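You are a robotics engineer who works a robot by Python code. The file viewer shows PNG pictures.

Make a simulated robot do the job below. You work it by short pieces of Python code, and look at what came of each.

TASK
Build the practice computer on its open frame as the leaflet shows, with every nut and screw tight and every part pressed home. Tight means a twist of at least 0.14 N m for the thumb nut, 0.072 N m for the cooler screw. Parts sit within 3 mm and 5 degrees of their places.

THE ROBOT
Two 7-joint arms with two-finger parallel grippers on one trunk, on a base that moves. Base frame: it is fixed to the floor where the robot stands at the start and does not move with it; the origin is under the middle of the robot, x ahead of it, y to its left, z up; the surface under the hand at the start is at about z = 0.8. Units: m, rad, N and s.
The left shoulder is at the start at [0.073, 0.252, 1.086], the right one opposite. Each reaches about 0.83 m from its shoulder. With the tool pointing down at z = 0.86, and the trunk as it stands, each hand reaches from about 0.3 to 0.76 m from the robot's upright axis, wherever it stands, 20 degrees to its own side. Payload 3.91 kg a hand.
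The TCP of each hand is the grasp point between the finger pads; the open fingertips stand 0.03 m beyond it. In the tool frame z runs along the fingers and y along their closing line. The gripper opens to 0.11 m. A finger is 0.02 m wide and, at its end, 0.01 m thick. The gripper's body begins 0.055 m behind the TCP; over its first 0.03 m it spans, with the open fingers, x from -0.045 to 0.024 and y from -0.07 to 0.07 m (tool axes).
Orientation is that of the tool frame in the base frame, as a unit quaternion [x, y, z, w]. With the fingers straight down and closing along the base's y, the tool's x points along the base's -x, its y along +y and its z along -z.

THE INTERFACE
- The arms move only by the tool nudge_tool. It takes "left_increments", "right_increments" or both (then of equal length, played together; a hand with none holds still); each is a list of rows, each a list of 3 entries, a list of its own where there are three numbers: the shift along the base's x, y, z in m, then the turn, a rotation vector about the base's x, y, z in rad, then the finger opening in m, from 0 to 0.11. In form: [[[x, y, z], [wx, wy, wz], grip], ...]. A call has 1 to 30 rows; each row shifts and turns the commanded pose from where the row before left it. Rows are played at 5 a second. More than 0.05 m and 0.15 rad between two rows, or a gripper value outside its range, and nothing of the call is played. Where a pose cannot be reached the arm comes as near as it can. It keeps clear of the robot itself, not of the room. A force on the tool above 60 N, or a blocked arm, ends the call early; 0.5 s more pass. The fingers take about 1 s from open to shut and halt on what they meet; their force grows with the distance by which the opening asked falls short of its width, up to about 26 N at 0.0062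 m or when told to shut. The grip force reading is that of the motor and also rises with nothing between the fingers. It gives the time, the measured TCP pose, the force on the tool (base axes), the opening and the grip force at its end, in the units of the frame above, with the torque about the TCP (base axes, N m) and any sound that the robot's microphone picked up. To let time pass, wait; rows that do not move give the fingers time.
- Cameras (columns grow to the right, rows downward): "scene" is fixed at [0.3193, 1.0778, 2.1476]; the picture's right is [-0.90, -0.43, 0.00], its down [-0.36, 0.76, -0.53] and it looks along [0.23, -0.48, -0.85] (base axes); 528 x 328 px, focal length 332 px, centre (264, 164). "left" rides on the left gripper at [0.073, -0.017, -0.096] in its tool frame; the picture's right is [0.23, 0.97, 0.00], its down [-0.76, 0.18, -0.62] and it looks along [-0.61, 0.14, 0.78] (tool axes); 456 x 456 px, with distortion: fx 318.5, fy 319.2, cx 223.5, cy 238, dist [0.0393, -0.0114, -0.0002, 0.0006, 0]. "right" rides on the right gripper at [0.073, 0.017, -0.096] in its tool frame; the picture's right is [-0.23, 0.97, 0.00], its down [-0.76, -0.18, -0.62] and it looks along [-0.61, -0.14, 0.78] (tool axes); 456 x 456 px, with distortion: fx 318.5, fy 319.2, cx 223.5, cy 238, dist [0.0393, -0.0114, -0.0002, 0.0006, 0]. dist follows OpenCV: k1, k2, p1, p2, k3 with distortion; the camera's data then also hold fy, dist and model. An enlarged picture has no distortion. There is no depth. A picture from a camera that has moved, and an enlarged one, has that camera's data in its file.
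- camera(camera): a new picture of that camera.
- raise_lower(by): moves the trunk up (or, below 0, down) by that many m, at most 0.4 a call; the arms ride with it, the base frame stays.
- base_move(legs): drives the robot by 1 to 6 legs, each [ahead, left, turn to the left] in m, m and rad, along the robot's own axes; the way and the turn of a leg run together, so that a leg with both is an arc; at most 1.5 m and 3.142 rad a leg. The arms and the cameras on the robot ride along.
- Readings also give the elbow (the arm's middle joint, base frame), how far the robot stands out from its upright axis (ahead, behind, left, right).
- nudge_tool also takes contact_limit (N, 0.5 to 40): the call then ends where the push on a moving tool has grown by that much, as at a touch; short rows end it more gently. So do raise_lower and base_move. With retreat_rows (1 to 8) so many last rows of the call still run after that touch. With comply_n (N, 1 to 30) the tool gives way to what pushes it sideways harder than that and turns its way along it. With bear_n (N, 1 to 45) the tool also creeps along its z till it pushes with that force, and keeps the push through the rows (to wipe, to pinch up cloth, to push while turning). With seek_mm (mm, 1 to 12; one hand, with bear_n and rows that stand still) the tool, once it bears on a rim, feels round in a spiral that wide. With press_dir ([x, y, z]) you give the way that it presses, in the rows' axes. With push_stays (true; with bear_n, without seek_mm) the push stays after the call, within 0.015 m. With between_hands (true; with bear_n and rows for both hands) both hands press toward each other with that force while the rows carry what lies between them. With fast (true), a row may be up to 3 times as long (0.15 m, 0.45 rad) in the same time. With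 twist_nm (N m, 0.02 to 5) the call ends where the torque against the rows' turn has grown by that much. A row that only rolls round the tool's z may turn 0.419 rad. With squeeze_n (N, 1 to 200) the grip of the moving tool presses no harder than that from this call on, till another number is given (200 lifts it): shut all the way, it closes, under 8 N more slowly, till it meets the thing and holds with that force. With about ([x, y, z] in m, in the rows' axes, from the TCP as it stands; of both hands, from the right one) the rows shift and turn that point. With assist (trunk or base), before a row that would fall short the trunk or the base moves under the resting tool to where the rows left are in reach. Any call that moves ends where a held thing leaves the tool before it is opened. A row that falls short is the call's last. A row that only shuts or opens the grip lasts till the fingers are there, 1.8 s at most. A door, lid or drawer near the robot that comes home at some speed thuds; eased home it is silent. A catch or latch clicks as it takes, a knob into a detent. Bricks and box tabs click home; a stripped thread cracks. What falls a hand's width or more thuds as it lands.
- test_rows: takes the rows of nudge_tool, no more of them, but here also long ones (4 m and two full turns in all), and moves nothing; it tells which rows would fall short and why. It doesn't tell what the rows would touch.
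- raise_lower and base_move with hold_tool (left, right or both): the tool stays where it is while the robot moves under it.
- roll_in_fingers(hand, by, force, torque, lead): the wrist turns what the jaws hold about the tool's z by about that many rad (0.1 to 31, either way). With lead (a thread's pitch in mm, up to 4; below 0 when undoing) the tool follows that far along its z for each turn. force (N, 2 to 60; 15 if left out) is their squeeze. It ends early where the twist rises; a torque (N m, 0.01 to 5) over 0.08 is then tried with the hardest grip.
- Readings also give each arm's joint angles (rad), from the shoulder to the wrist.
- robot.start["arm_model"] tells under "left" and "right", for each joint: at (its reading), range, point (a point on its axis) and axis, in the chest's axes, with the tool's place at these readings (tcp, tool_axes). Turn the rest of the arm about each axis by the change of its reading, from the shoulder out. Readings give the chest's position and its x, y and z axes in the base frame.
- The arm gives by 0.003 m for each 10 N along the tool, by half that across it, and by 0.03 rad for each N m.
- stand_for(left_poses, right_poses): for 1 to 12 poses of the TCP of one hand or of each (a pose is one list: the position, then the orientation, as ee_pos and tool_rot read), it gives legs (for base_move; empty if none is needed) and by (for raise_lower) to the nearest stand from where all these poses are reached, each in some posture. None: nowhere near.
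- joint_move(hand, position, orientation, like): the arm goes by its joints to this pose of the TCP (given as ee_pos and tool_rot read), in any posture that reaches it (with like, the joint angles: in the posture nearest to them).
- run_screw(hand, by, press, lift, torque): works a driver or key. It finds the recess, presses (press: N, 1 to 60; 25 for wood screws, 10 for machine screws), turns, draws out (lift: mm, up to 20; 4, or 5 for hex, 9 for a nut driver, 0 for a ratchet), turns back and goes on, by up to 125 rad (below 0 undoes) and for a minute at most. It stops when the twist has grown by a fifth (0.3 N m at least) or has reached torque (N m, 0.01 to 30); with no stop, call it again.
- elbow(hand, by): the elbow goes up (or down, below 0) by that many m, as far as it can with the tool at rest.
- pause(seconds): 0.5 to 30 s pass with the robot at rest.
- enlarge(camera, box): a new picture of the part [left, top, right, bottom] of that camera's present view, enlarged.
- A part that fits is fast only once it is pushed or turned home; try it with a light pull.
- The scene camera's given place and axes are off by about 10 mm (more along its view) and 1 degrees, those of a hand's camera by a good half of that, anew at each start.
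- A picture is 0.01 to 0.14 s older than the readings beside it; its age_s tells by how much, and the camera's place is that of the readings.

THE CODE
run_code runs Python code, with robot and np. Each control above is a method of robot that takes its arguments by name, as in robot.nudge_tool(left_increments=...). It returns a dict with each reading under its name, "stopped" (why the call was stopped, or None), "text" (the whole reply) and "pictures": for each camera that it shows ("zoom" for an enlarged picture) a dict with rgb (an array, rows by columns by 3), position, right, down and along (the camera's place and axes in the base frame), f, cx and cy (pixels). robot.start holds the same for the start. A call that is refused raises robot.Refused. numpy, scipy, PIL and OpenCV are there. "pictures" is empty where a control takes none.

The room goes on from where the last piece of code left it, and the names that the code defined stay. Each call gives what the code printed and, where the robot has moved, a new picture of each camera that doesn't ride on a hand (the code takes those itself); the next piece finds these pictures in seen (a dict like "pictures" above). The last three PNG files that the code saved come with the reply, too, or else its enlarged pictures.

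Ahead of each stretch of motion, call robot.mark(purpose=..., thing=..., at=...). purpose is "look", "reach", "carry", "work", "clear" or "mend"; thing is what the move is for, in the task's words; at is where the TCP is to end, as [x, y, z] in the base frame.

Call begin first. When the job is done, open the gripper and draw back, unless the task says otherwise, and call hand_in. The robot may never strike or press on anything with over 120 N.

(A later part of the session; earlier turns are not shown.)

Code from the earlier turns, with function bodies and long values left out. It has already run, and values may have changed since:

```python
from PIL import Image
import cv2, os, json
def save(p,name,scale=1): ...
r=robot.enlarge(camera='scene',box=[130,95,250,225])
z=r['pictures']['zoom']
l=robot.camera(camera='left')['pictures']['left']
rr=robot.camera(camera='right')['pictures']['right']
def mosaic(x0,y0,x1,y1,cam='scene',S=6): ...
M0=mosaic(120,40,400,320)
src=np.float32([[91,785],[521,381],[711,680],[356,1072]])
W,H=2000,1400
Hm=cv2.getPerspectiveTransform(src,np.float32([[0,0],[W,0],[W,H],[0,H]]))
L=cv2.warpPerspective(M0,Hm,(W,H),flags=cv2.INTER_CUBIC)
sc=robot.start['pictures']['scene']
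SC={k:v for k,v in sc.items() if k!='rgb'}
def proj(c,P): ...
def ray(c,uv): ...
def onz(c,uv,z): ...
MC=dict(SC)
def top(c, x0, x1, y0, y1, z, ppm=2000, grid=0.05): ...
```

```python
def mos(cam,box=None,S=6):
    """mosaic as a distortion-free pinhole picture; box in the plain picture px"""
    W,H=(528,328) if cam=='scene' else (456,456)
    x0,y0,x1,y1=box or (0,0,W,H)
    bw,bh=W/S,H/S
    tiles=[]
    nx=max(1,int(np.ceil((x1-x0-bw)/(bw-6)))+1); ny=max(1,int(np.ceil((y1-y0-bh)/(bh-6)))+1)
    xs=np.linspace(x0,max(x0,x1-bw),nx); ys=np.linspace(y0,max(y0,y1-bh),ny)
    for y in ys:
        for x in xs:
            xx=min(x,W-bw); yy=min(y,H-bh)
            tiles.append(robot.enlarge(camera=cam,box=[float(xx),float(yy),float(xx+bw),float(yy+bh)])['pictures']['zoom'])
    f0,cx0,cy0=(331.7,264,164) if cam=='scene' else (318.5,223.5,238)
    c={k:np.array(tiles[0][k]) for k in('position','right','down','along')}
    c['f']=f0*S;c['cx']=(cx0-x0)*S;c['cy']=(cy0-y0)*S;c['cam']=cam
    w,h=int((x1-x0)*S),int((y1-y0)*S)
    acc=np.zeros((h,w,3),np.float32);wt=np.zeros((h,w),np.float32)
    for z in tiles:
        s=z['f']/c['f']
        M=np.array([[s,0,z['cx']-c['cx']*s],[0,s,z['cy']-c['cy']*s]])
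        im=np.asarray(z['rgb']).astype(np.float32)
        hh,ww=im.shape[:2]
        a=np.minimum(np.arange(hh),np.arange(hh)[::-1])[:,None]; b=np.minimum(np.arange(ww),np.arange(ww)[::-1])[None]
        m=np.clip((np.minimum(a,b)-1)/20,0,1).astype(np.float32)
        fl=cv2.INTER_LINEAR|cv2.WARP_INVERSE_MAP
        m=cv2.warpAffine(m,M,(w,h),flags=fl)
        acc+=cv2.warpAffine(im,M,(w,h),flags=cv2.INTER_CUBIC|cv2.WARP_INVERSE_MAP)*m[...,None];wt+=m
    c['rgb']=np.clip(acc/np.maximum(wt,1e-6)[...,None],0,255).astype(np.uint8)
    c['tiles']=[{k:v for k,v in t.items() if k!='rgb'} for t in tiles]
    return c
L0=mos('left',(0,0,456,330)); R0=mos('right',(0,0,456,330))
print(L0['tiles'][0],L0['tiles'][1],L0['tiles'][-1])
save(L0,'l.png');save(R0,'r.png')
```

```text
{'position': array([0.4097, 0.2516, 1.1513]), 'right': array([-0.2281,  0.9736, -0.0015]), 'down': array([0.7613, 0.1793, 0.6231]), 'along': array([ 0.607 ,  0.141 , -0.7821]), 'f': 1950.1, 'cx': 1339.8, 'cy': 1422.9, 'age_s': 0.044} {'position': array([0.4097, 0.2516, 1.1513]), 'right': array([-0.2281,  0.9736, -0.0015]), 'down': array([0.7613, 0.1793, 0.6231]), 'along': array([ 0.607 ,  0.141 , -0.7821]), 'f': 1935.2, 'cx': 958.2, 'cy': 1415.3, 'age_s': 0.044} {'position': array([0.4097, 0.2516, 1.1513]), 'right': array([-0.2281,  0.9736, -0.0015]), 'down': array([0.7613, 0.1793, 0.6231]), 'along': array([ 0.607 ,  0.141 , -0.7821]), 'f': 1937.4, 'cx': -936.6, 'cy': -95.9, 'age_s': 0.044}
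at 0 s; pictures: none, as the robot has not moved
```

View /workdir/runs/start0/l.png

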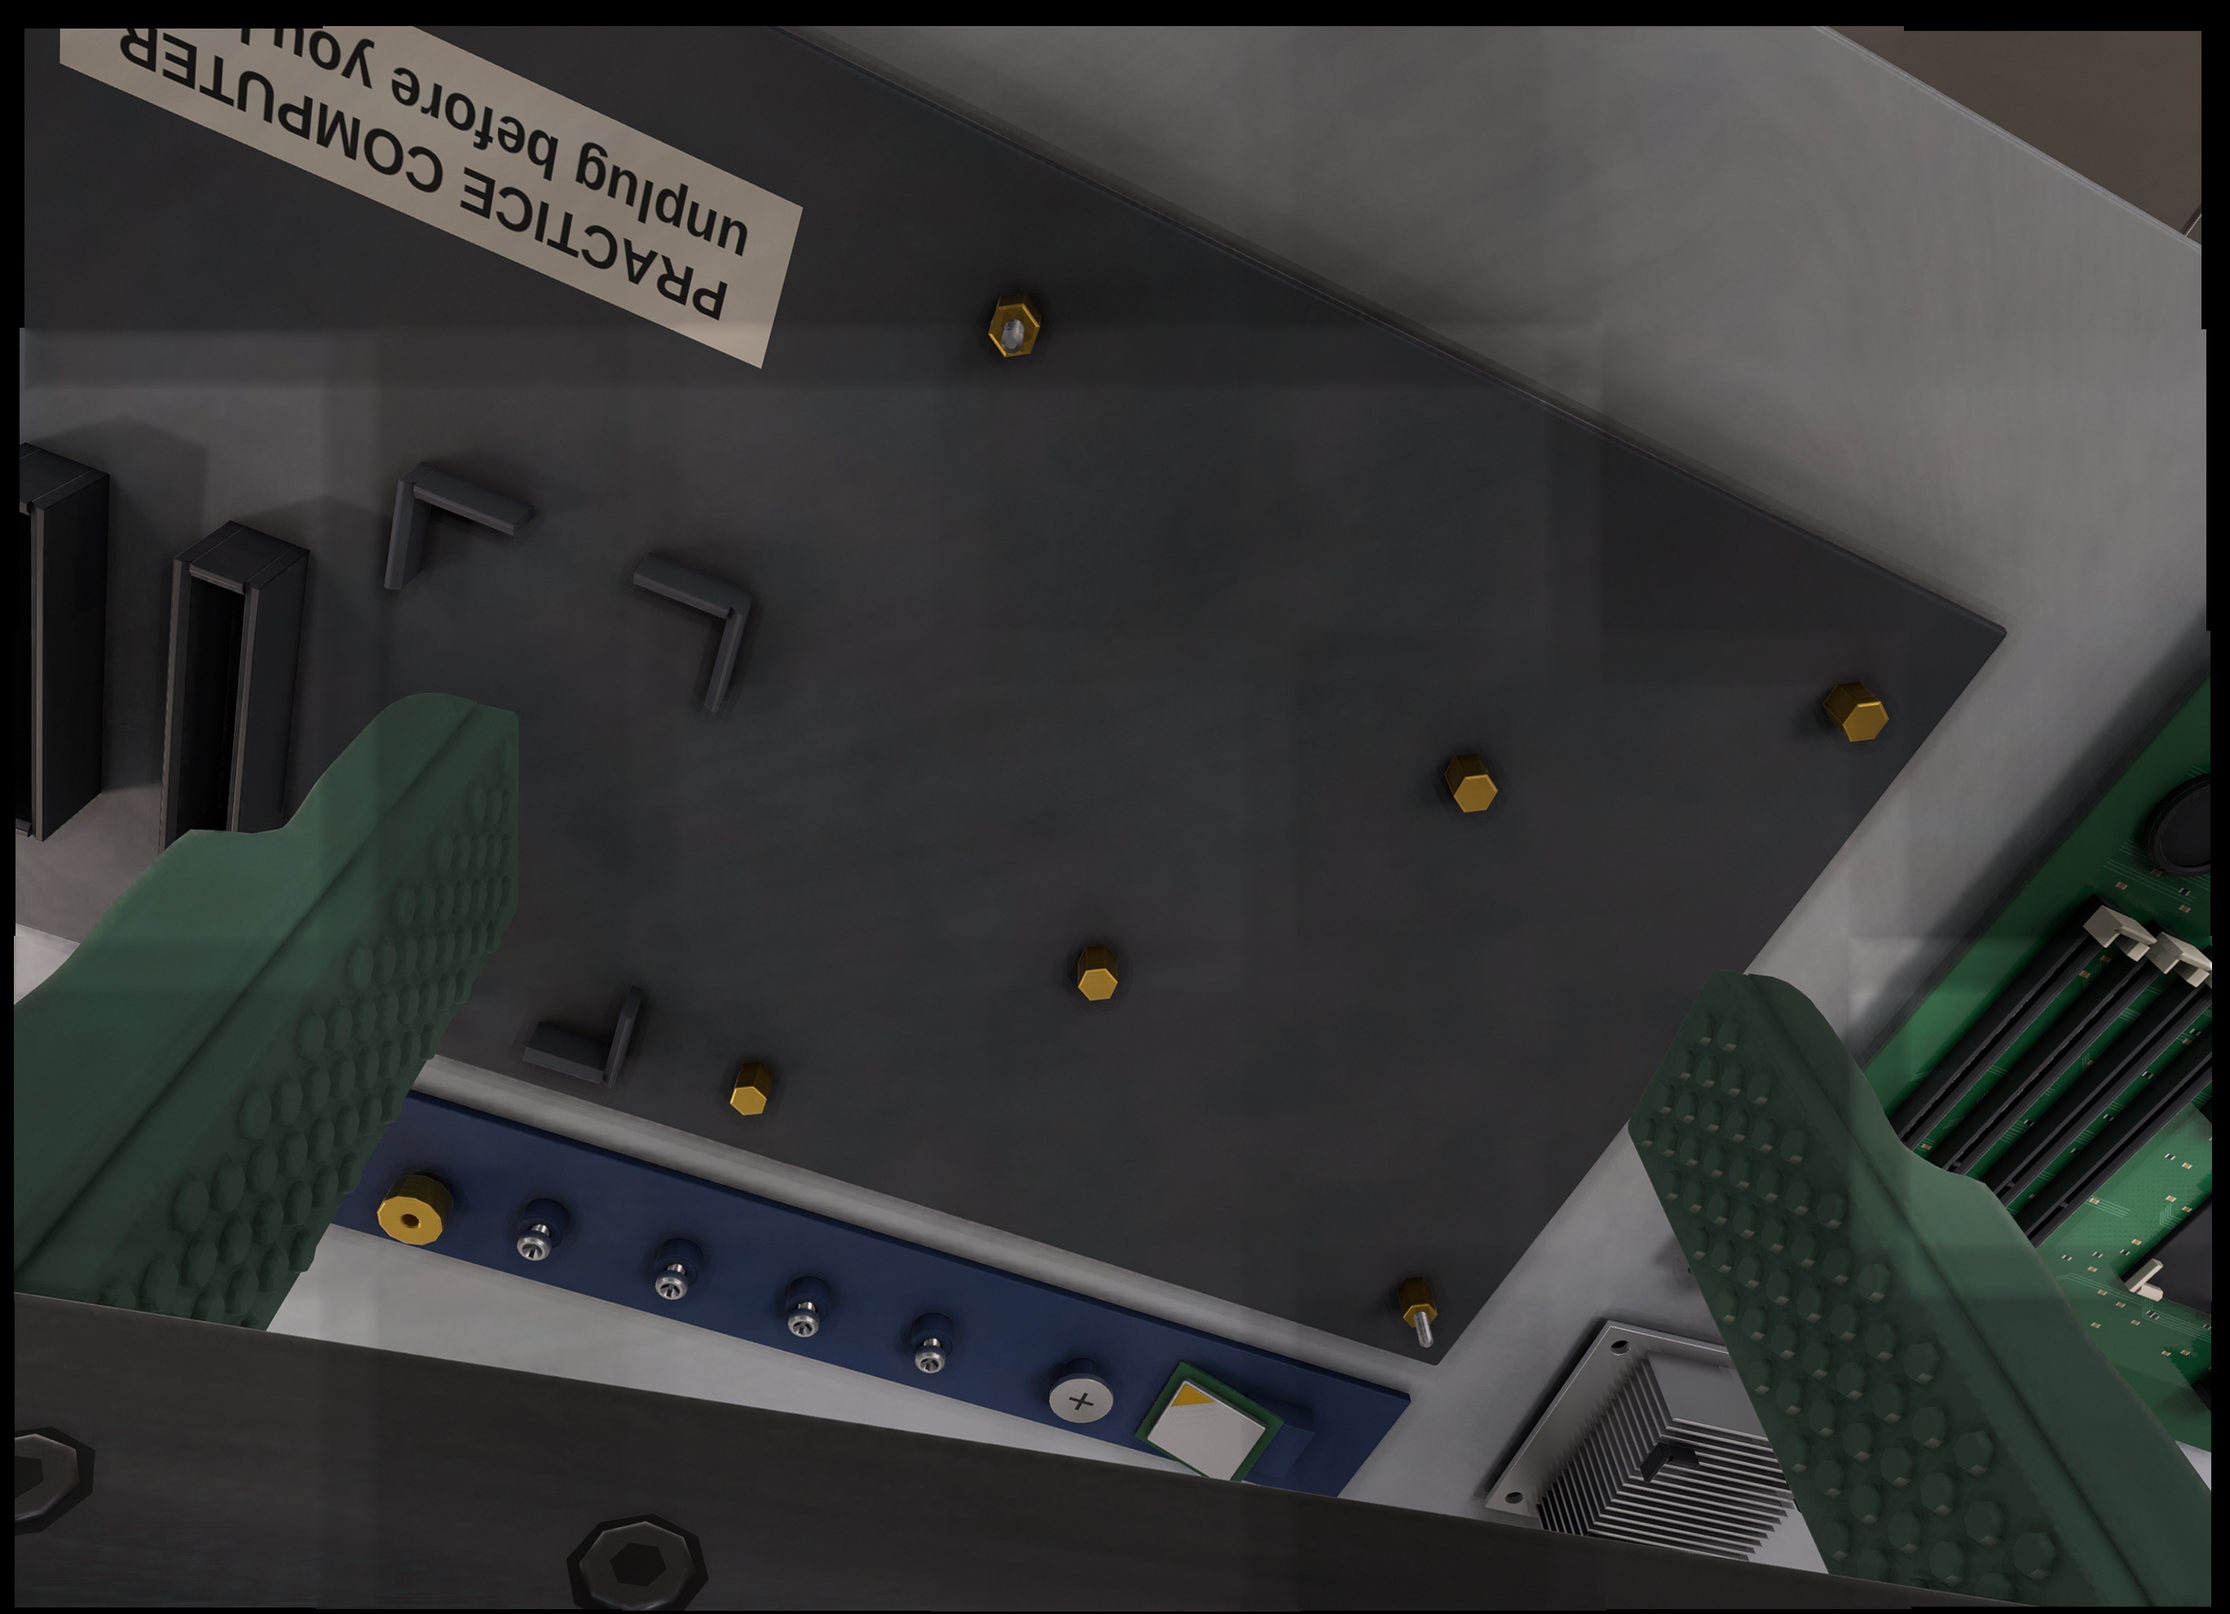

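View /workdir/runs/start0/r.png

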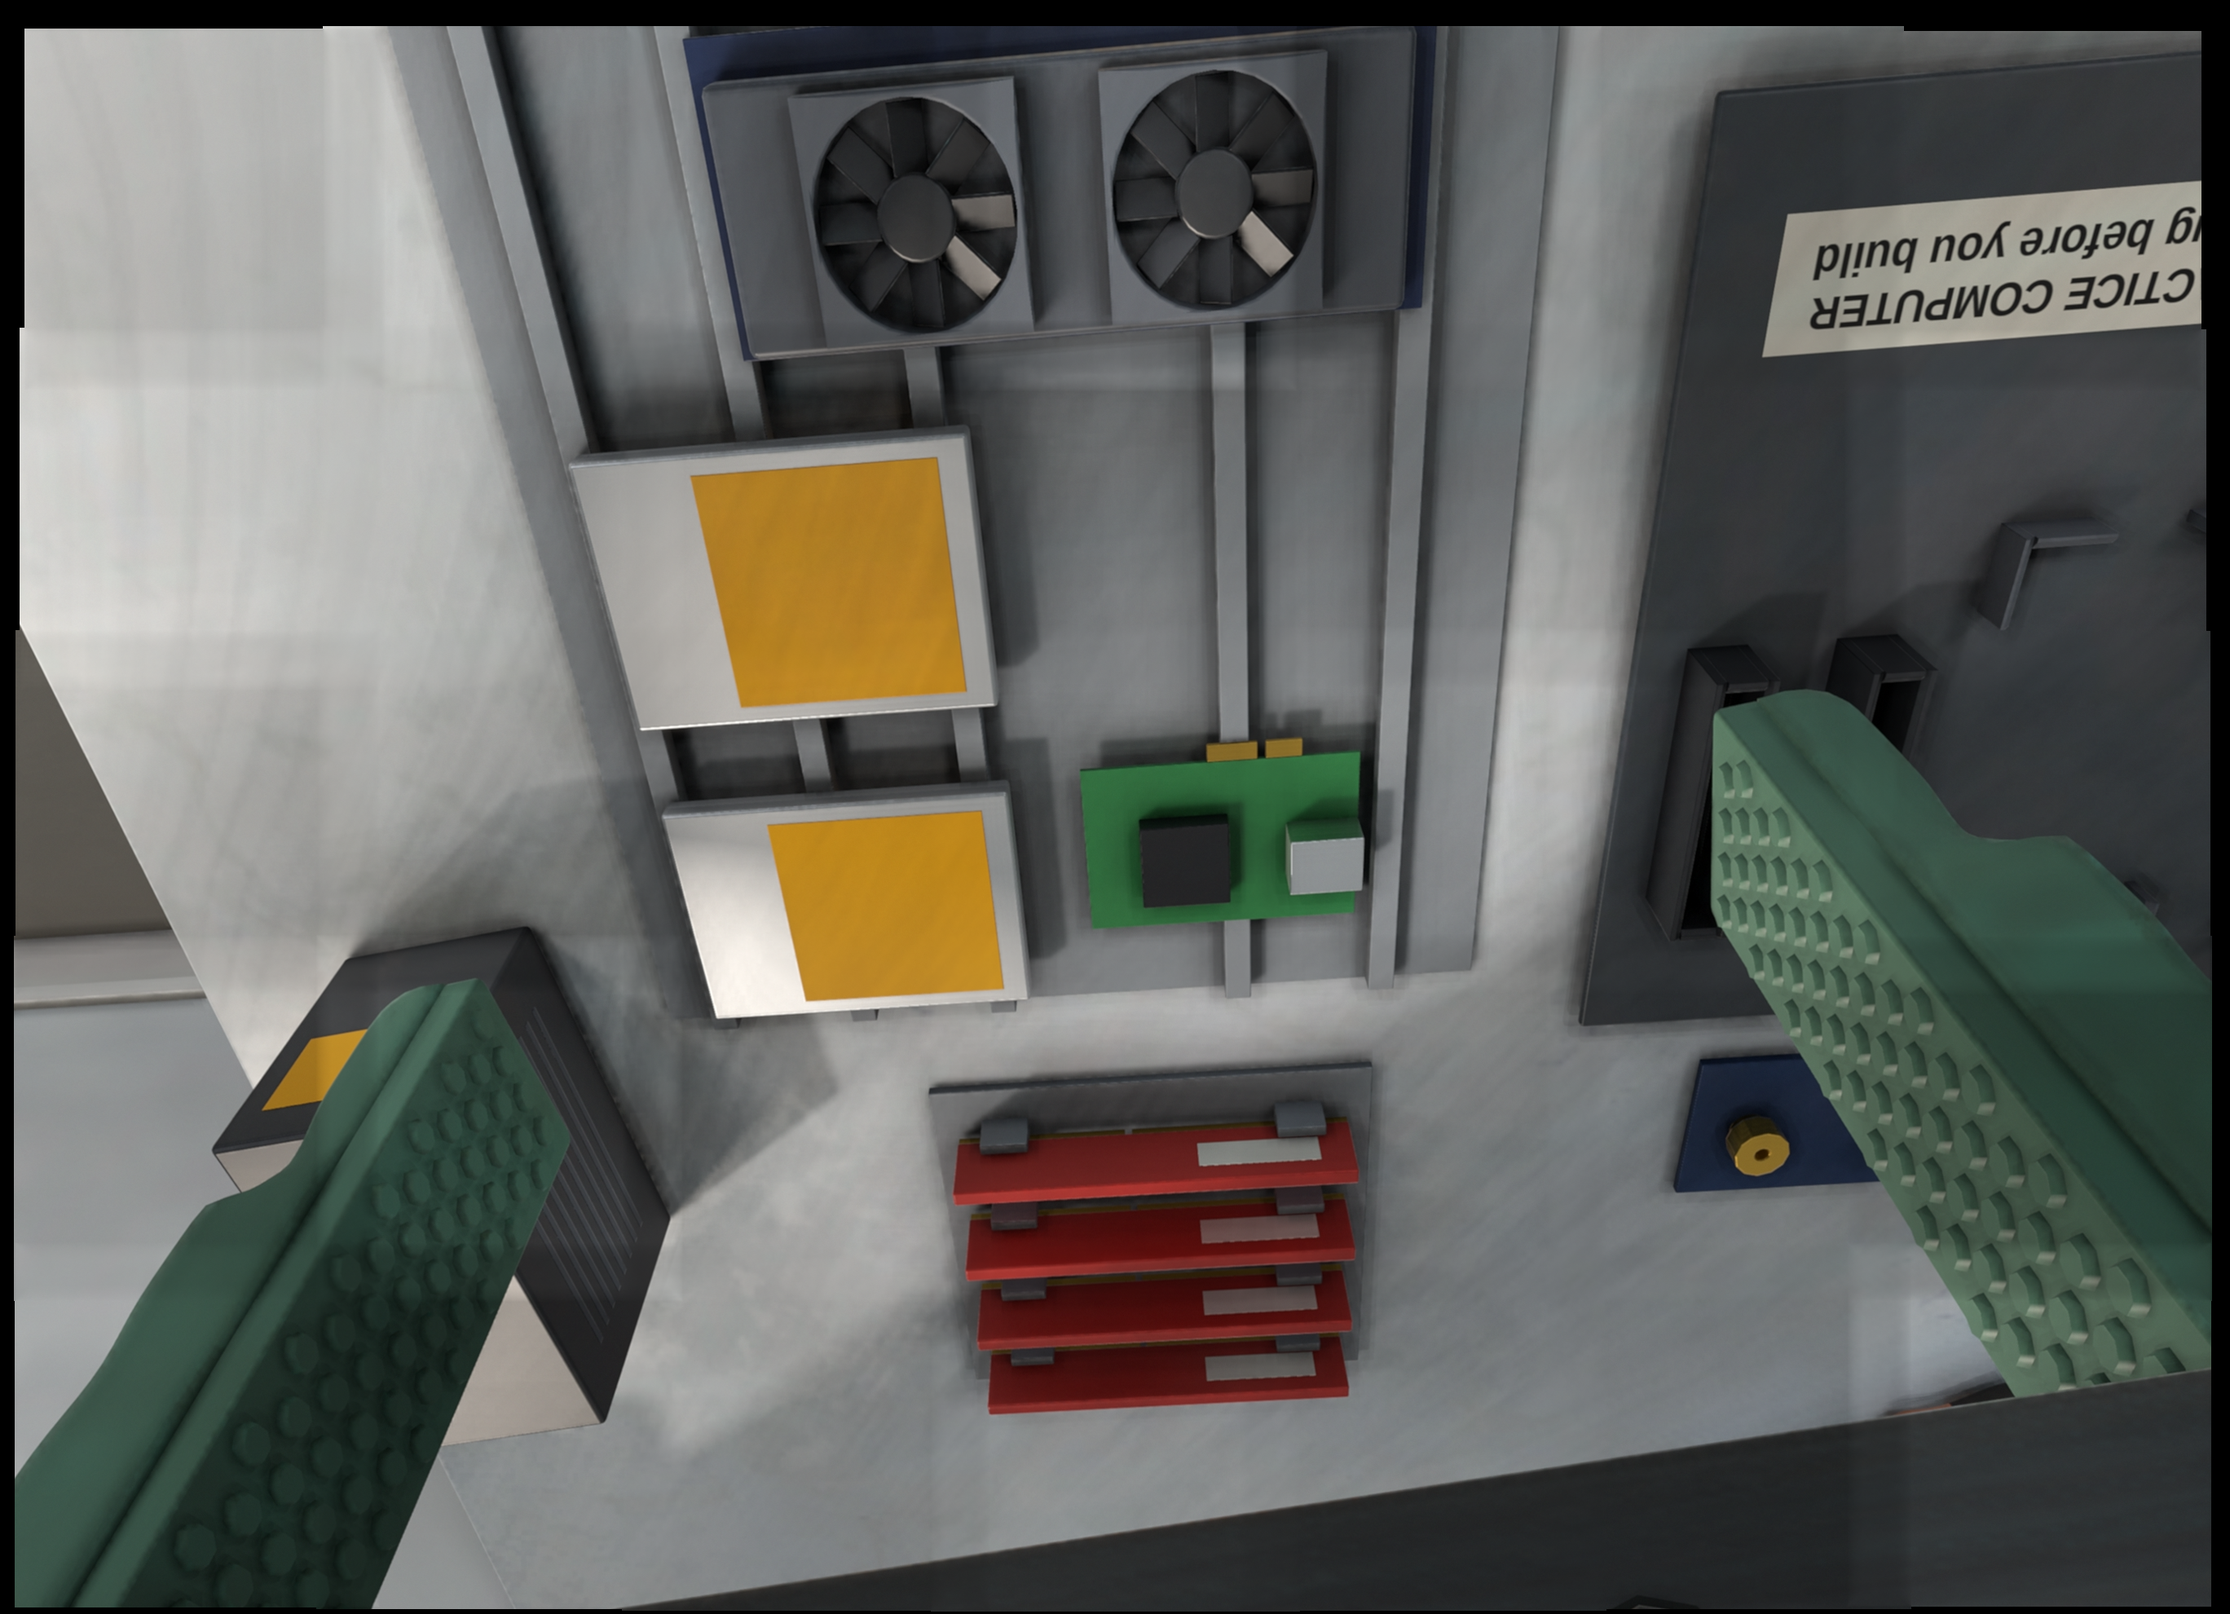

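```python
import time
am=robot.start['arm_model']
for k,v in am.items(): print(k,v)
print(robot.start['text'][:1500])
print(os.cpu_count(), cv2.__version__, hasattr(cv2,'SIFT_create'))
def crop(c,box,name=None,s=1,gamma=1):
    x0,y0,x1,y1=[int(v) for v in box]
    im=np.asarray(c['rgb'])[max(y0,0):y1,max(x0,0):x1]
    if s!=1: im=cv2.resize(im,None,fx=s,fy=s,interpolation=cv2.INTER_CUBIC if s>1 else cv2.INTER_AREA)
    if gamma!=1: im=(255*(im/255.)**gamma).astype(np.uint8)
    if name: Image.fromarray(im).save(name)
    return im
S0=mos('scene',(120,40,400,320))
crop(S0,(580,830,1080,1380),'a.png',2.5,0.8);
```

```text
left {'at': [2.16438, 0.85486, -1.14878, 1.81759, 1.73311, -2.0101, 1.00845], 'range': [[-1.15192, 2.96706], [-0.40143, 2.56563], [-2.56563, 2.56563], [0.03491, 2.51327], [-2.86234, 2.86234], [-2.00713, 2.00713], [-3.00197, 3.00197]], 'point': [[0.02, 0.182, 0.0], [0.02, 0.252, 0.0], [0.0743, 0.3273, 0.0367], [0.2113, 0.4851, 0.1439], [0.2491, 0.4275, 0.2202], [0.2905, 0.2677, 0.3482], [0.3186, 0.2677, 0.3009]], 'axis': [[0.0, -1.0, 0.0], [-0.5594, 0.0, 0.8289], [-0.544, -0.7545, -0.3671], [0.7665, -0.2688, -0.5833], [-0.1982, 0.7649, -0.6129], [-0.7267, -0.5343, -0.4318], [-0.511, 0.0004, 0.8596]], 'slides': [False, False, False, False, False, False, False], 'tcp': [0.3876, 0.2677, 0.1849], 'tool_axes': [[-0.8596, -0.0013, -0.511], [-0.0009, 1.0, -0.001], [0.511, -0.0004, -0.8596]]}
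right {'at': [2.38709, 0.40387, -1.16239, 1.7565, -1.1877, 2.00992, -1.64585], 'range': [[-1.15192, 2.96706], [-0.40143, 2.56563], [-2.56563, 2.56563], [0.03491, 2.51327], [-2.86234, 2.86234], [-2.00713, 2.00713], [-3.00197, 3.00197]], 'point': [[0.02, -0.182, 0.0], [0.02, -0.252, 0.0], [0.0829, -0.2912, 0.0669], [0.2283, -0.3575, 0.239], [0.2312, -0.2757, 0.3012], [0.1981, -0.0873, 0.3852], [0.2263, -0.0872, 0.3379]], 'axis': [[0.0, -1.0, 0.0], [0.7286, 0.0, -0.685], [0.6299, -0.3929, 0.67], [-0.7755, -0.3653, 0.5149], [-0.158, 0.902, 0.4019], [-0.8568, 0.0771, -0.5099], [0.5115, 0.0011, -0.8593]], 'slides': [False, False, False, False, False, False, False], 'tcp': [0.2953, -0.0871, 0.2219], 'tool_axes': [[-0.8593, 0.0021, -0.5115], [0.0013, 1.0, 0.002], [0.5115, 0.0011, -0.8593]]}
t: 0.0
left_ee_pos: [0.4842, 0.2685, 1.0566]
left_tool_rot: [0.0, 1.0, 0.001, 0.0]
left_wrist_force: [0.6, -0.7, 0.7]
left_moment: [0.01, 0.01, 0.0]
left_width: 0.1097
left_finger_force: 0.2
left_joint angles: [2.164, 0.855, -1.148, 1.817, 1.733, -2.011, 1.009]
left_elbow: [0.3131, 0.4848, 1.1142]
right_ee_pos: [0.423, -0.088, 1.135]
right_tool_rot: [0.001, 1.0, 0.001, 0.0]
right_wrist_force: [1.0, 0.2, -0.1]
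right_moment: [0.01, 0.01, -0.01]
right_width: 0.1099
right_finger_force: 0.0
right_joint angles: [2.388, 0.403, -1.162, 1.756, -1.189, 2.011, -1.646]
right_elbow: [0.374, -0.3561, 1.1827]
trunk travel left (down, up): [-0.35, 0.164]
robot x, y, heading: [0.0014, 0.0047, -0.001]
stands out: [0.535, 0.306, 0.562, 0.428]
chest position: [0.0561, -0.0004, 1.0966]
chest axes: [[0.8595, 0.0, -0.5112], [0.0, 1.0, 0.0], [0.5112, 0.0, 0.8595]]
2 4.12.0 True
at 0 s; pictures: a.png
```

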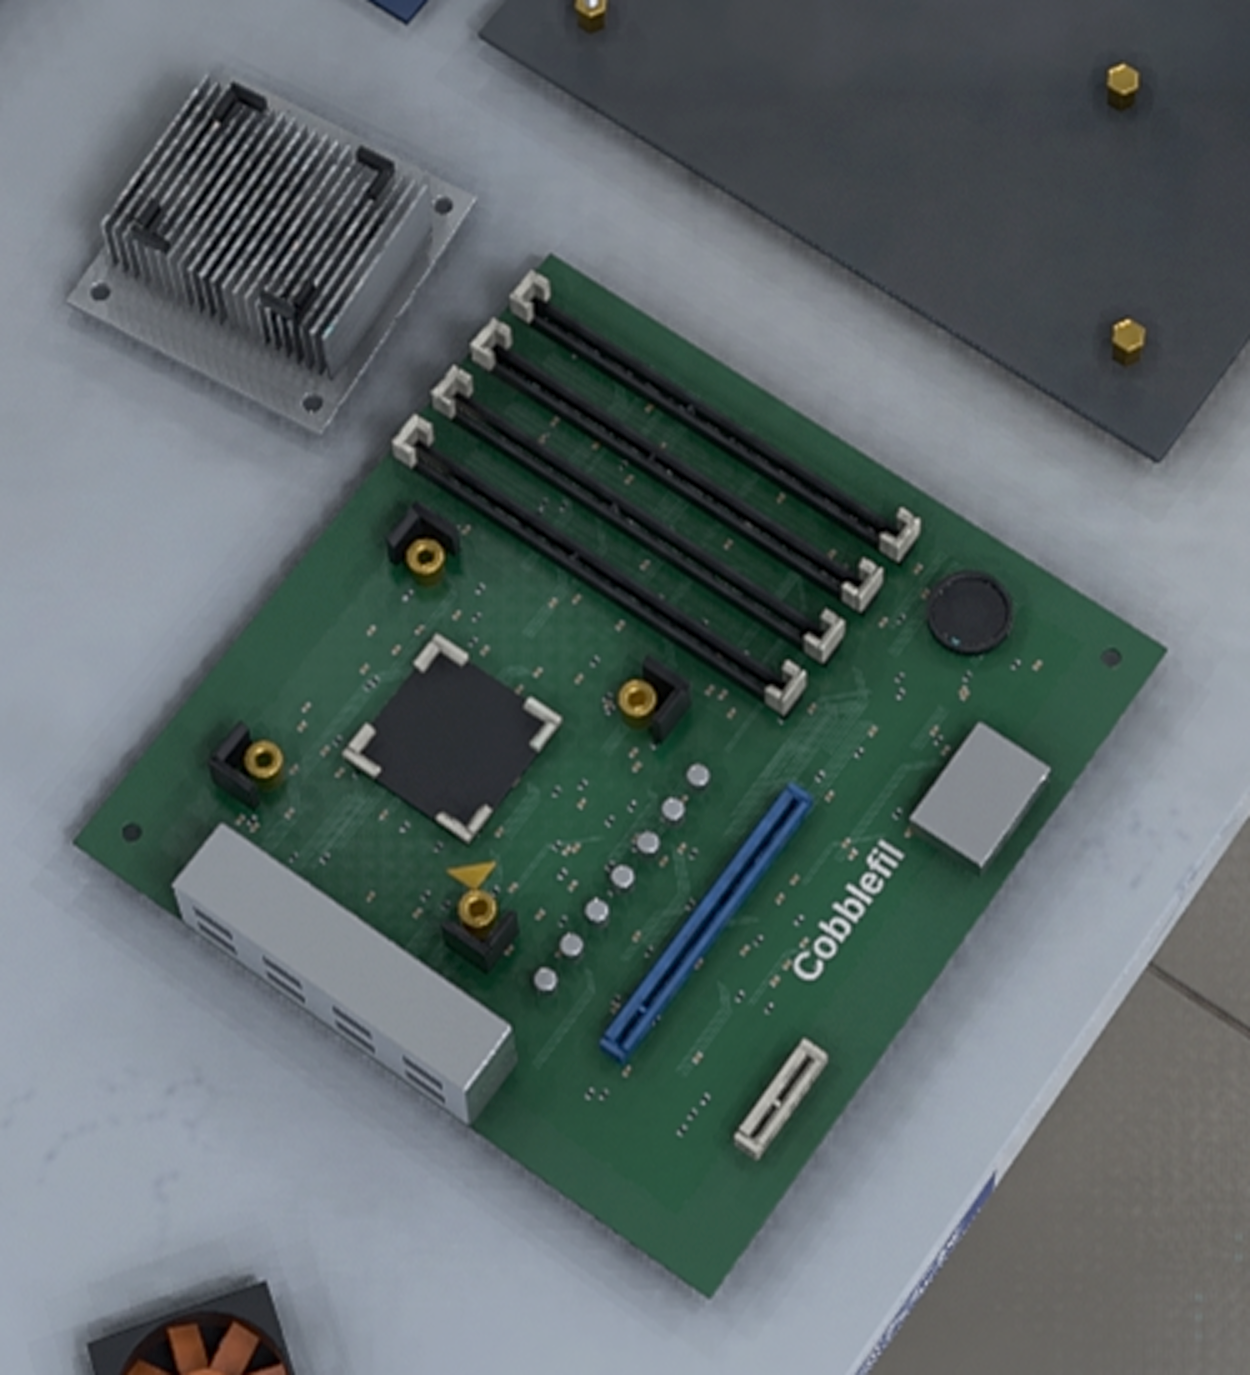

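```python
S0b=mos('scene',(290,0,510,270),S=6)
im=crop(S0b,(0,0,5000,5000),None,0.8).copy()
def drawpts(im,c,pts,s=1,off=(0,0),col=(255,255,0),r=3):
    for p in pts:
        uv=(proj(c,p)-off)*s
        cv2.circle(im,(int(round(uv[0])),int(round(uv[1]))),r,col,1)
for x in (0,0.1,0.2):
    drawpts(im,S0b,[[x,0.15,z] for z in np.arange(0,1.2,0.1)],0.8,col=(255,int(x*1200),0))
Image.fromarray(im).save('a.png')
```

```text
at 0 s; pictures: a.png
```

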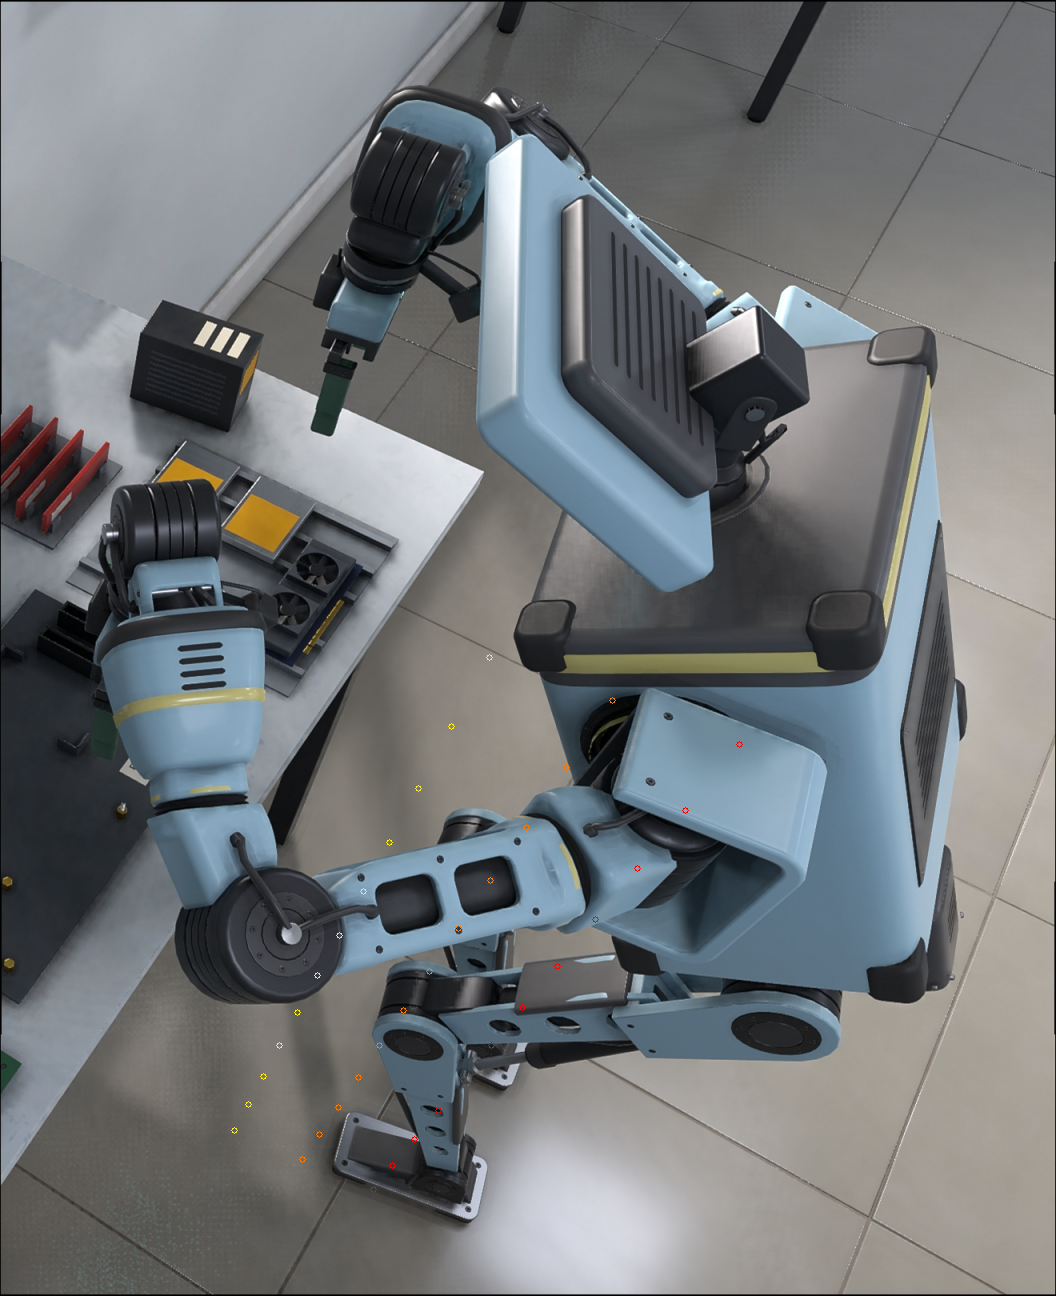

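```python
lib=r'''
import numpy as np, cv2, time, pickle
from PIL import Image
from scipy.spatial.transform import Rotation as Rot
from scipy.optimize import least_squares
np.set_printoptions(precision=4,suppress=True,linewidth=160)
def rv(v): return Rot.from_rotvec(np.asarray(v,float)).as_matrix()
def logR(R): return Rot.from_matrix(R).as_rotvec()
def Rz(a): return rv([0,0,a])
def Rx(a): return rv([a,0,0])
def Ry(a): return rv([0,a,0])
D2R=np.pi/180
DOWN=np.diag([-1.,1,-1])
def fk(hand,q,allp=False):
    m=robot.start['arm_model'][hand]
    R=np.eye(3);t=np.zeros(3);P=[];A=[]
    for i in range(7):
        a=np.array(m['axis'][i]);a=a/np.linalg.norm(a);p=np.array(m['point'][i])
        P.append(R@p+t);A.append(R@a)
        Ri=rv(a*(q[i]-m['at'][i]));t=t+R@(p-Ri@p);R=R@Ri
    pt=R@np.array(m['tcp'])+t;Rt=R@np.array(m['tool_axes']).T
    return (pt,Rt,np.array(P),np.array(A)) if allp else (pt,Rt)
def chest(st=None):
    st=st or ST
    return np.array(st['chest position']),np.array(st['chest axes']).T
def ik(hand,p,R,q0,ch=None,it=80):
    cp,cR=ch or chest()
    p=cR.T@(np.asarray(p)-cp);R=cR.T@R
    rg=np.array(robot.start['arm_model'][hand]['range']);q=np.array(q0,float)
    for k in range(it):
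        pt,Rt,P,A=fk(hand,q,True)
        e=np.r_[p-pt,0.3*logR(R@Rt.T)]
        if np.linalg.norm(e)<2e-4: break
        J=np.vstack([np.cross(A,pt-P).T,0.3*A.T])
        w=np.ones(7)
        for _ in range(3):
            Jw=J*w;dq=w*(Jw.T@np.linalg.solve(Jw@Jw.T+1e-4*np.eye(6),e))
            bad=((q>=rg[:,1]-0.021)&(dq>0))|((q<=rg[:,0]+0.021)&(dq<0))
            if not bad.any():break
            w[bad]=0
        dq*=min(1,0.3/max(np.abs(dq).max(),1e-9))
        q=np.clip(q+dq,rg[:,0]+0.02,rg[:,1]-0.02)
    return q,np.linalg.norm(e)
'''
exec(lib)
ST=dict(robot.start)
print(type(ST['left_ee_pos']),ST['left_ee_pos'],ST['left_tool_rot'])
for h in('left','right'):
    p,R=fk(h,ST[h+'_joint angles']);cp,cR=chest();print(cR@p+cp,ST[h+'_ee_pos'],cR@R)
r=robot.camera(camera='left');print(r.keys());print(r['text'])
for h,c in(('left',L0),('right',R0)):
    R=Rot.from_quat(ST[h+'_tool_rot']).as_matrix()
    print(R.T@(c['position']-ST[h+'_ee_pos']),R.T@c['right'],R.T@c['down'],R.T@c['along'])
k=2736/2268
for n,uv,z in(('FL',(2041,645),0.803),('BL',(1462,1388),0.803),('front',(790,28),0.803),('back',(443,1072),0.803)):
    print(n,onz(L0,np.array(uv)*k,z))
```

```text
<class 'list'> [0.4842, 0.2685, 1.0566] [0.0, 1.0, 0.001, 0.0]
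[0.4838 0.2676 1.0575] [0.4842, 0.2685, 1.0566] [[-1.     -0.0025 -0.0006]
 [-0.0025  1.     -0.0003]
 [ 0.0006 -0.0003 -1.    ]]
[ 0.4234 -0.0874  1.1368] [0.423, -0.088, 1.135] [[-1.      0.002   0.0023]
 [ 0.002   1.      0.0002]
 [-0.0023  0.0002 -1.    ]]
dict_keys(['stopped', 'text', 'taken', 'pictures'])
taken
[ 0.0745 -0.0167 -0.0947] [0.2281 0.9736 0.0034] [-0.7613  0.1805 -0.6227] [-0.607   0.1394  0.7824]
[ 0.0718  0.0185 -0.0976] [-0.2269  0.974   0.0016] [-0.7628 -0.1765 -0.6222] [-0.6057 -0.1423  0.7829]
FL [0.4847 0.4796 0.803 ]
BL [0.7345 0.4398 0.803 ]
front [0.4373 0.1988 0.803 ]
back [0.6838 0.1324 0.803 ]
at 0 s; pictures: none, as the robot has not moved
```

```python
lib2=r'''
MOUNT={'left':(np.array([0.073,-0.0172,-0.096]),None),'right':(np.array([0.073,0.0172,-0.096]),None)}
def _mount(sgn):
    al=np.array([-0.6063,0.1408*sgn,0.7827]);al/=np.linalg.norm(al)
    ri=np.array([al[1],-al[0],0]);ri/=np.linalg.norm(ri)
    return np.stack([ri,np.cross(al,ri),al],1)
MOUNT['left']=(MOUNT['left'][0],_mount(1));MOUNT['right']=(MOUNT['right'][0],_mount(-1))
VIEWS={}
def upd(r,show=True,hands=('left','right')):
    for k,v in r.items():
        if k not in('pictures','text'): ST[k]=v
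    if show:
        print('t',r.get('t'),'stopped:',r.get('stopped'))
        known=set(robot.start.keys())
        for k in r:
            if k not in known: print('  ',k,':',r[k])
        for h in hands:
            if h+'_ee_pos' in r: print('  ',h,r[h+'_ee_pos'],'F',r[h+'_wrist_force'],'M',r[h+'_moment'],'w',r[h+'_width'],'gf',r[h+'_finger_force'])
    return r
def meas(h): return np.array(ST[h+'_ee_pos']),Rot.from_quat(ST[h+'_tool_rot']).as_matrix()
def camR(c): return np.stack([c['right'],c['down'],c['along']],1)
def view(name,cam,S=4,box=None):
    c=mos(cam,box or ((0,0,456,345) if cam!='scene' else (120,40,420,320)),S)
    c.pop('tiles');c['name']=name;c['base']=list(ST['robot x, y, heading'])
    if cam!='scene':
        c['meas']=meas(cam);c['width']=ST[cam+'_width'];c['q']=list(ST[cam+'_joint angles'])
        c['cmd']=(CMD[cam][0].copy(),CMD[cam][1].copy()) if cam in CMD else None
        p,R=fk(cam,c['q']);cp,cR=chest();c['fk']=(cR@p+cp,cR@R)
        U,_,Vt=np.linalg.svd(camR(c));Rt=U@Vt@MOUNT[cam][1].T
        c['tool']=(c['position']-Rt@MOUNT[cam][0],Rt)
    VIEWS[name]=c
    return c
CMD={}
'''
exec(lib2)
L0=view('L0','left',6);R0=view('R0','right',6);S0['name']='S0';VIEWS['S0']=S0
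for c in(L0,R0): print(c['tool'][0],c['meas'][0],c['fk'][0],logR(c['tool'][1]@DOWN),logR(c['meas'][1]@DOWN))
TH=-9.4*D2R
tgt=Rz(TH)@np.array([0.115,0.395,0])
d=tgt[:2]-np.array(ST['robot x, y, heading'][:2]);th=TH-ST['robot x, y, heading'][2]
al=(Rz(-th/2)[:2,:2]@d)/np.sinc(th/2/np.pi)
print(tgt,al,th)
robot.mark(purpose='reach',thing='main board',at=[0.70,0.56,1.057])
r=upd(robot.base_move(legs=[[float(al[0]),float(al[1]),float(th)]]));print(r['text'])
L1=view('L1','left',6);R1=view('R1','right',6)
for c in(L1,R1): print(c['tool'][0],c['meas'][0],c['fk'][0],logR(c['tool'][1]@DOWN),logR(c['meas'][1]@DOWN))
save(L1,'a.png',0.5);save(R1,'b.png',0.5)
```

```text
[0.4828 0.2688 1.0554] [0.4842 0.2685 1.0566] [0.4838 0.2676 1.0575] [-0.0013 -0.0012  0.0019] [0.002 0.    0.   ]
[ 0.4241 -0.0869  1.1365] [ 0.423 -0.088  1.135] [ 0.4234 -0.0874  1.1368] [ 0.0005  0.0007 -0.0026] [ 0.002  0.    -0.002]
[0.178  0.3709 0.    ] [0.1463 0.3798] -0.16306094968746698
t 4.2 stopped: None
   left [0.7007, 0.5477, 1.0571] F [-0.2, 1.1, -0.2] M [-0.01, 0.01, 0.03] w 0.1097 gf 0.2
   right [0.5819, 0.2067, 1.1355] F [-0.3, -0.5, 0.2] M [-0.02, 0.03, 0.0] w 0.1099 gf 0.1
t: 4.2
left_ee_pos: [0.7007, 0.5477, 1.0571]
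left_tool_rot: [0.082, 0.997, 0.0, -0.001]
left_wrist_force: [-0.2, 1.1, -0.2]
left_moment: [-0.01, 0.01, 0.03]
left_width: 0.1097
left_finger_force: 0.2
left_joint angles: [2.164, 0.855, -1.148, 1.817, 1.733, -2.011, 1.009]
left_elbow: [0.5636, 0.7892, 1.1112]
right_ee_pos: [0.5819, 0.2067, 1.1355]
right_tool_rot: [0.083, 0.997, 0.001, 0.0]
right_wrist_force: [-0.3, -0.5, 0.2]
right_moment: [-0.02, 0.03, 0.0]
right_width: 0.1099
right_finger_force: 0.1
right_joint angles: [2.388, 0.403, -1.162, 1.756, -1.189, 2.011, -1.646]
right_elbow: [0.4886, -0.0539, 1.1864]
trunk travel left (down, up): [-0.35, 0.164]
robot x, y, heading: [0.1775, 0.3616, -0.165]
stands out: [0.535, 0.306, 0.562, 0.428]
chest position: [0.2343, 0.3533, 1.095]
chest axes: [[0.8477, -0.1417, -0.5113], [0.1648, 0.9863, -0.0002], [0.5043, -0.0841, 0.8594]]
[0.7    0.5477 1.0557] [0.7007 0.5477 1.0571] [0.7003 0.5471 1.0558] [-0.0012 -0.0006 -0.1637] [ 0.      0.002  -0.1641]
[0.5822 0.2086 1.1366] [0.5819 0.2067 1.1355] [0.5823 0.207  1.1352] [ 0.0022 -0.0015 -0.168 ] [ 0.002   0.     -0.1661]
at 4 s; pictures: scene, a.png, b.png
```

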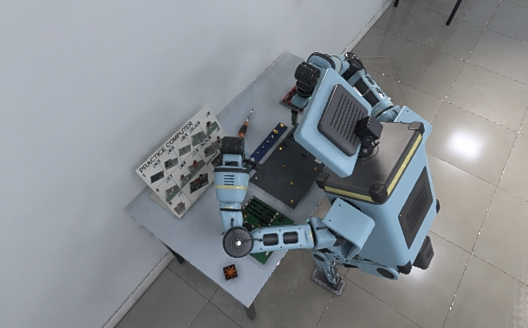

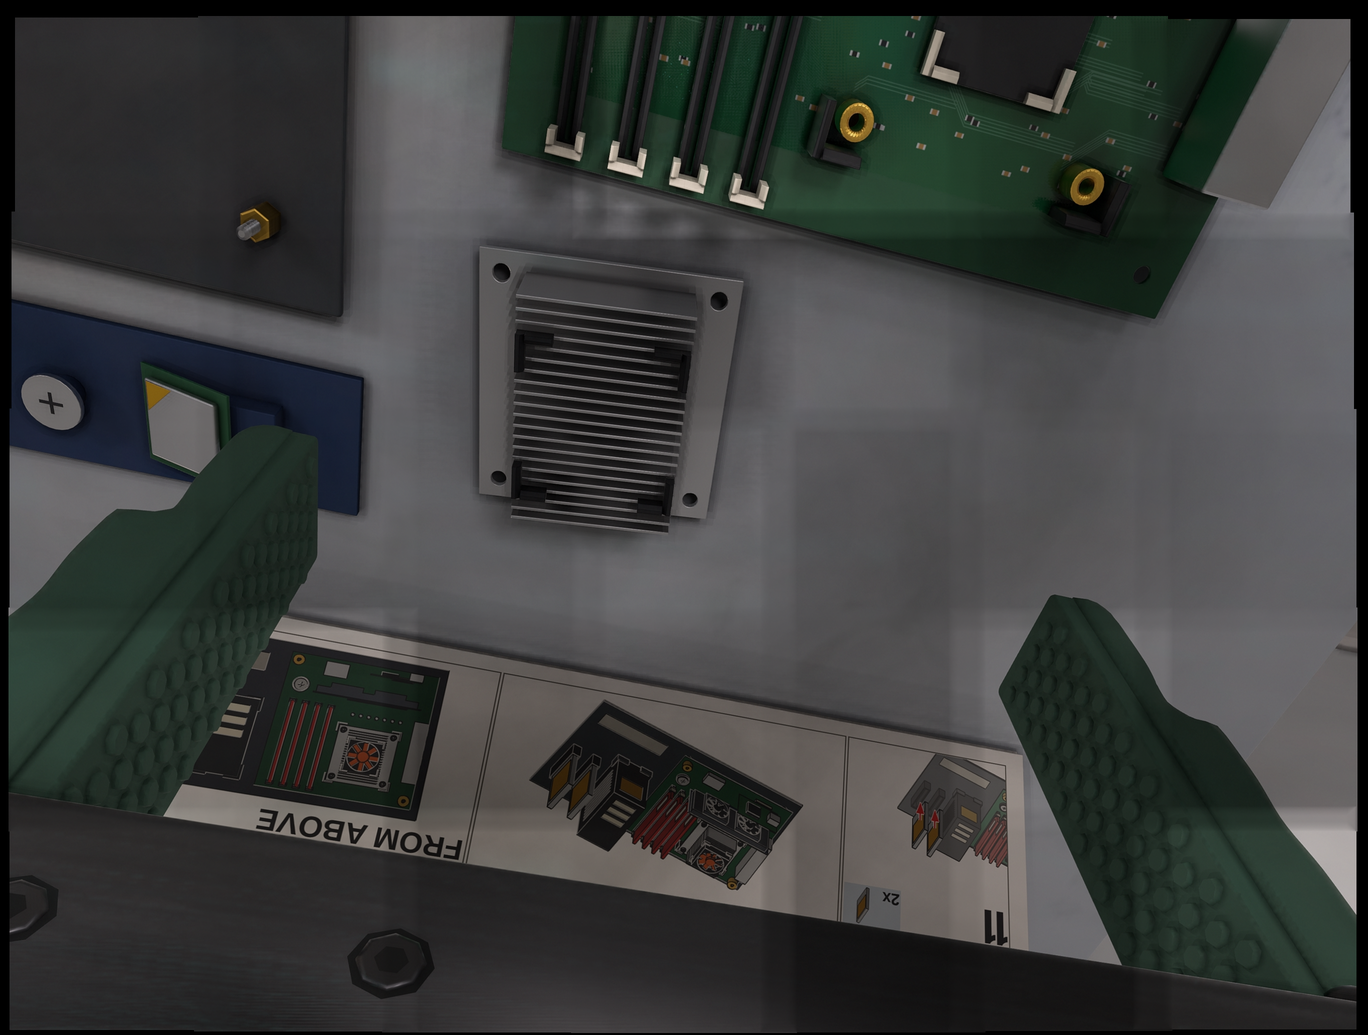

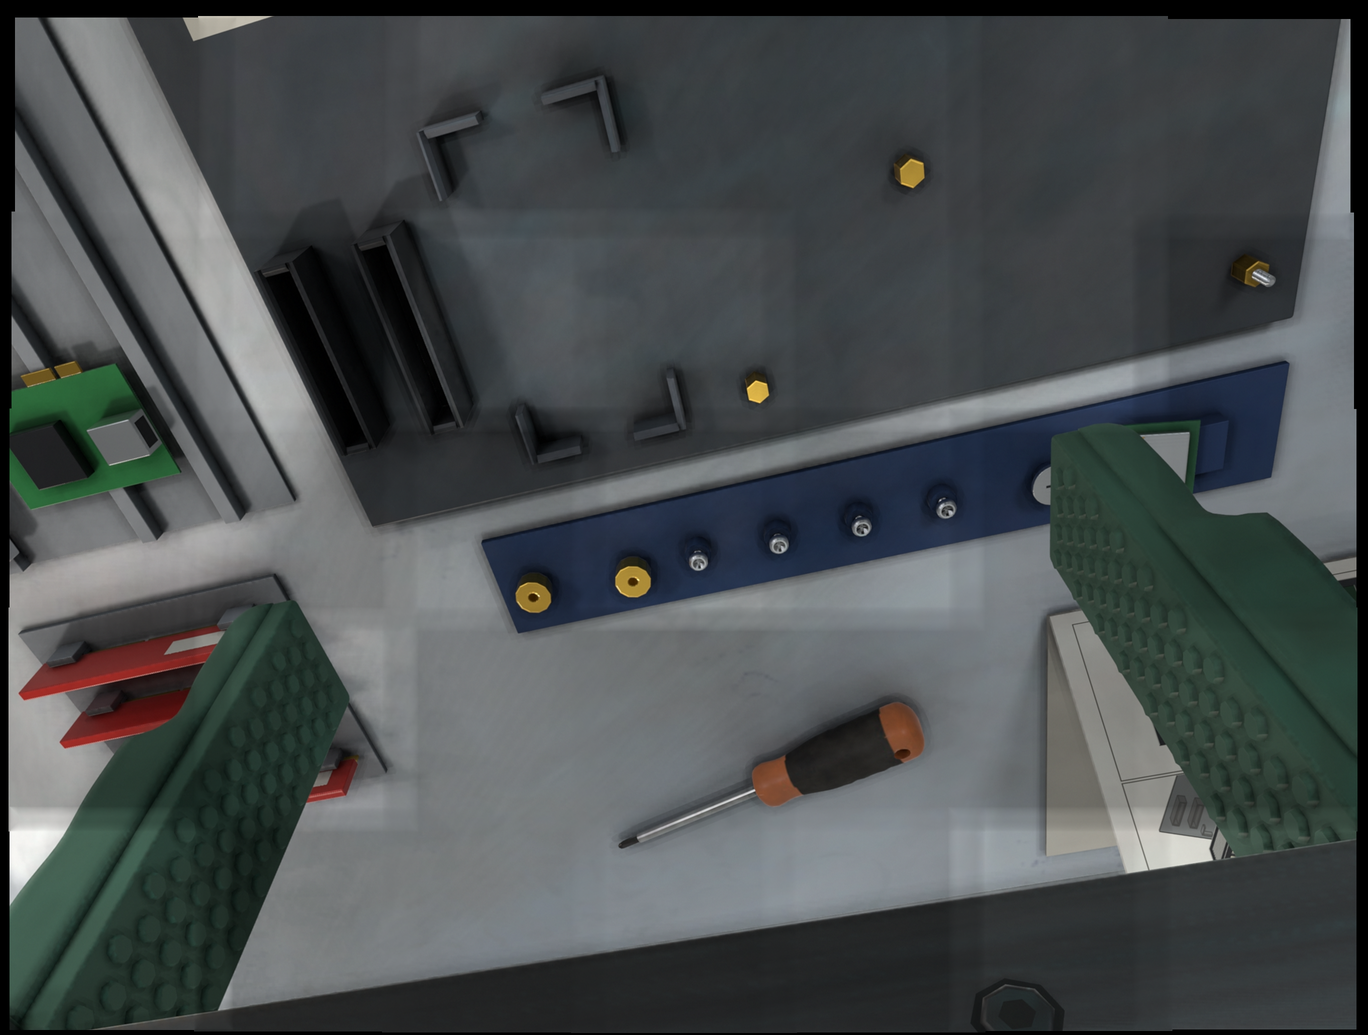

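```python
im=crop(L1,(340,1200,2100,1950),None,1,0.6)[::-1,::-1]
Image.fromarray(im).save('a.png')
im=crop(L1,(950,1370,1700,1800),None,2.5,0.55)[::-1,::-1]
Image.fromarray(im).save('b.png')
```

```text
at 4 s; pictures: a.png, b.png
```

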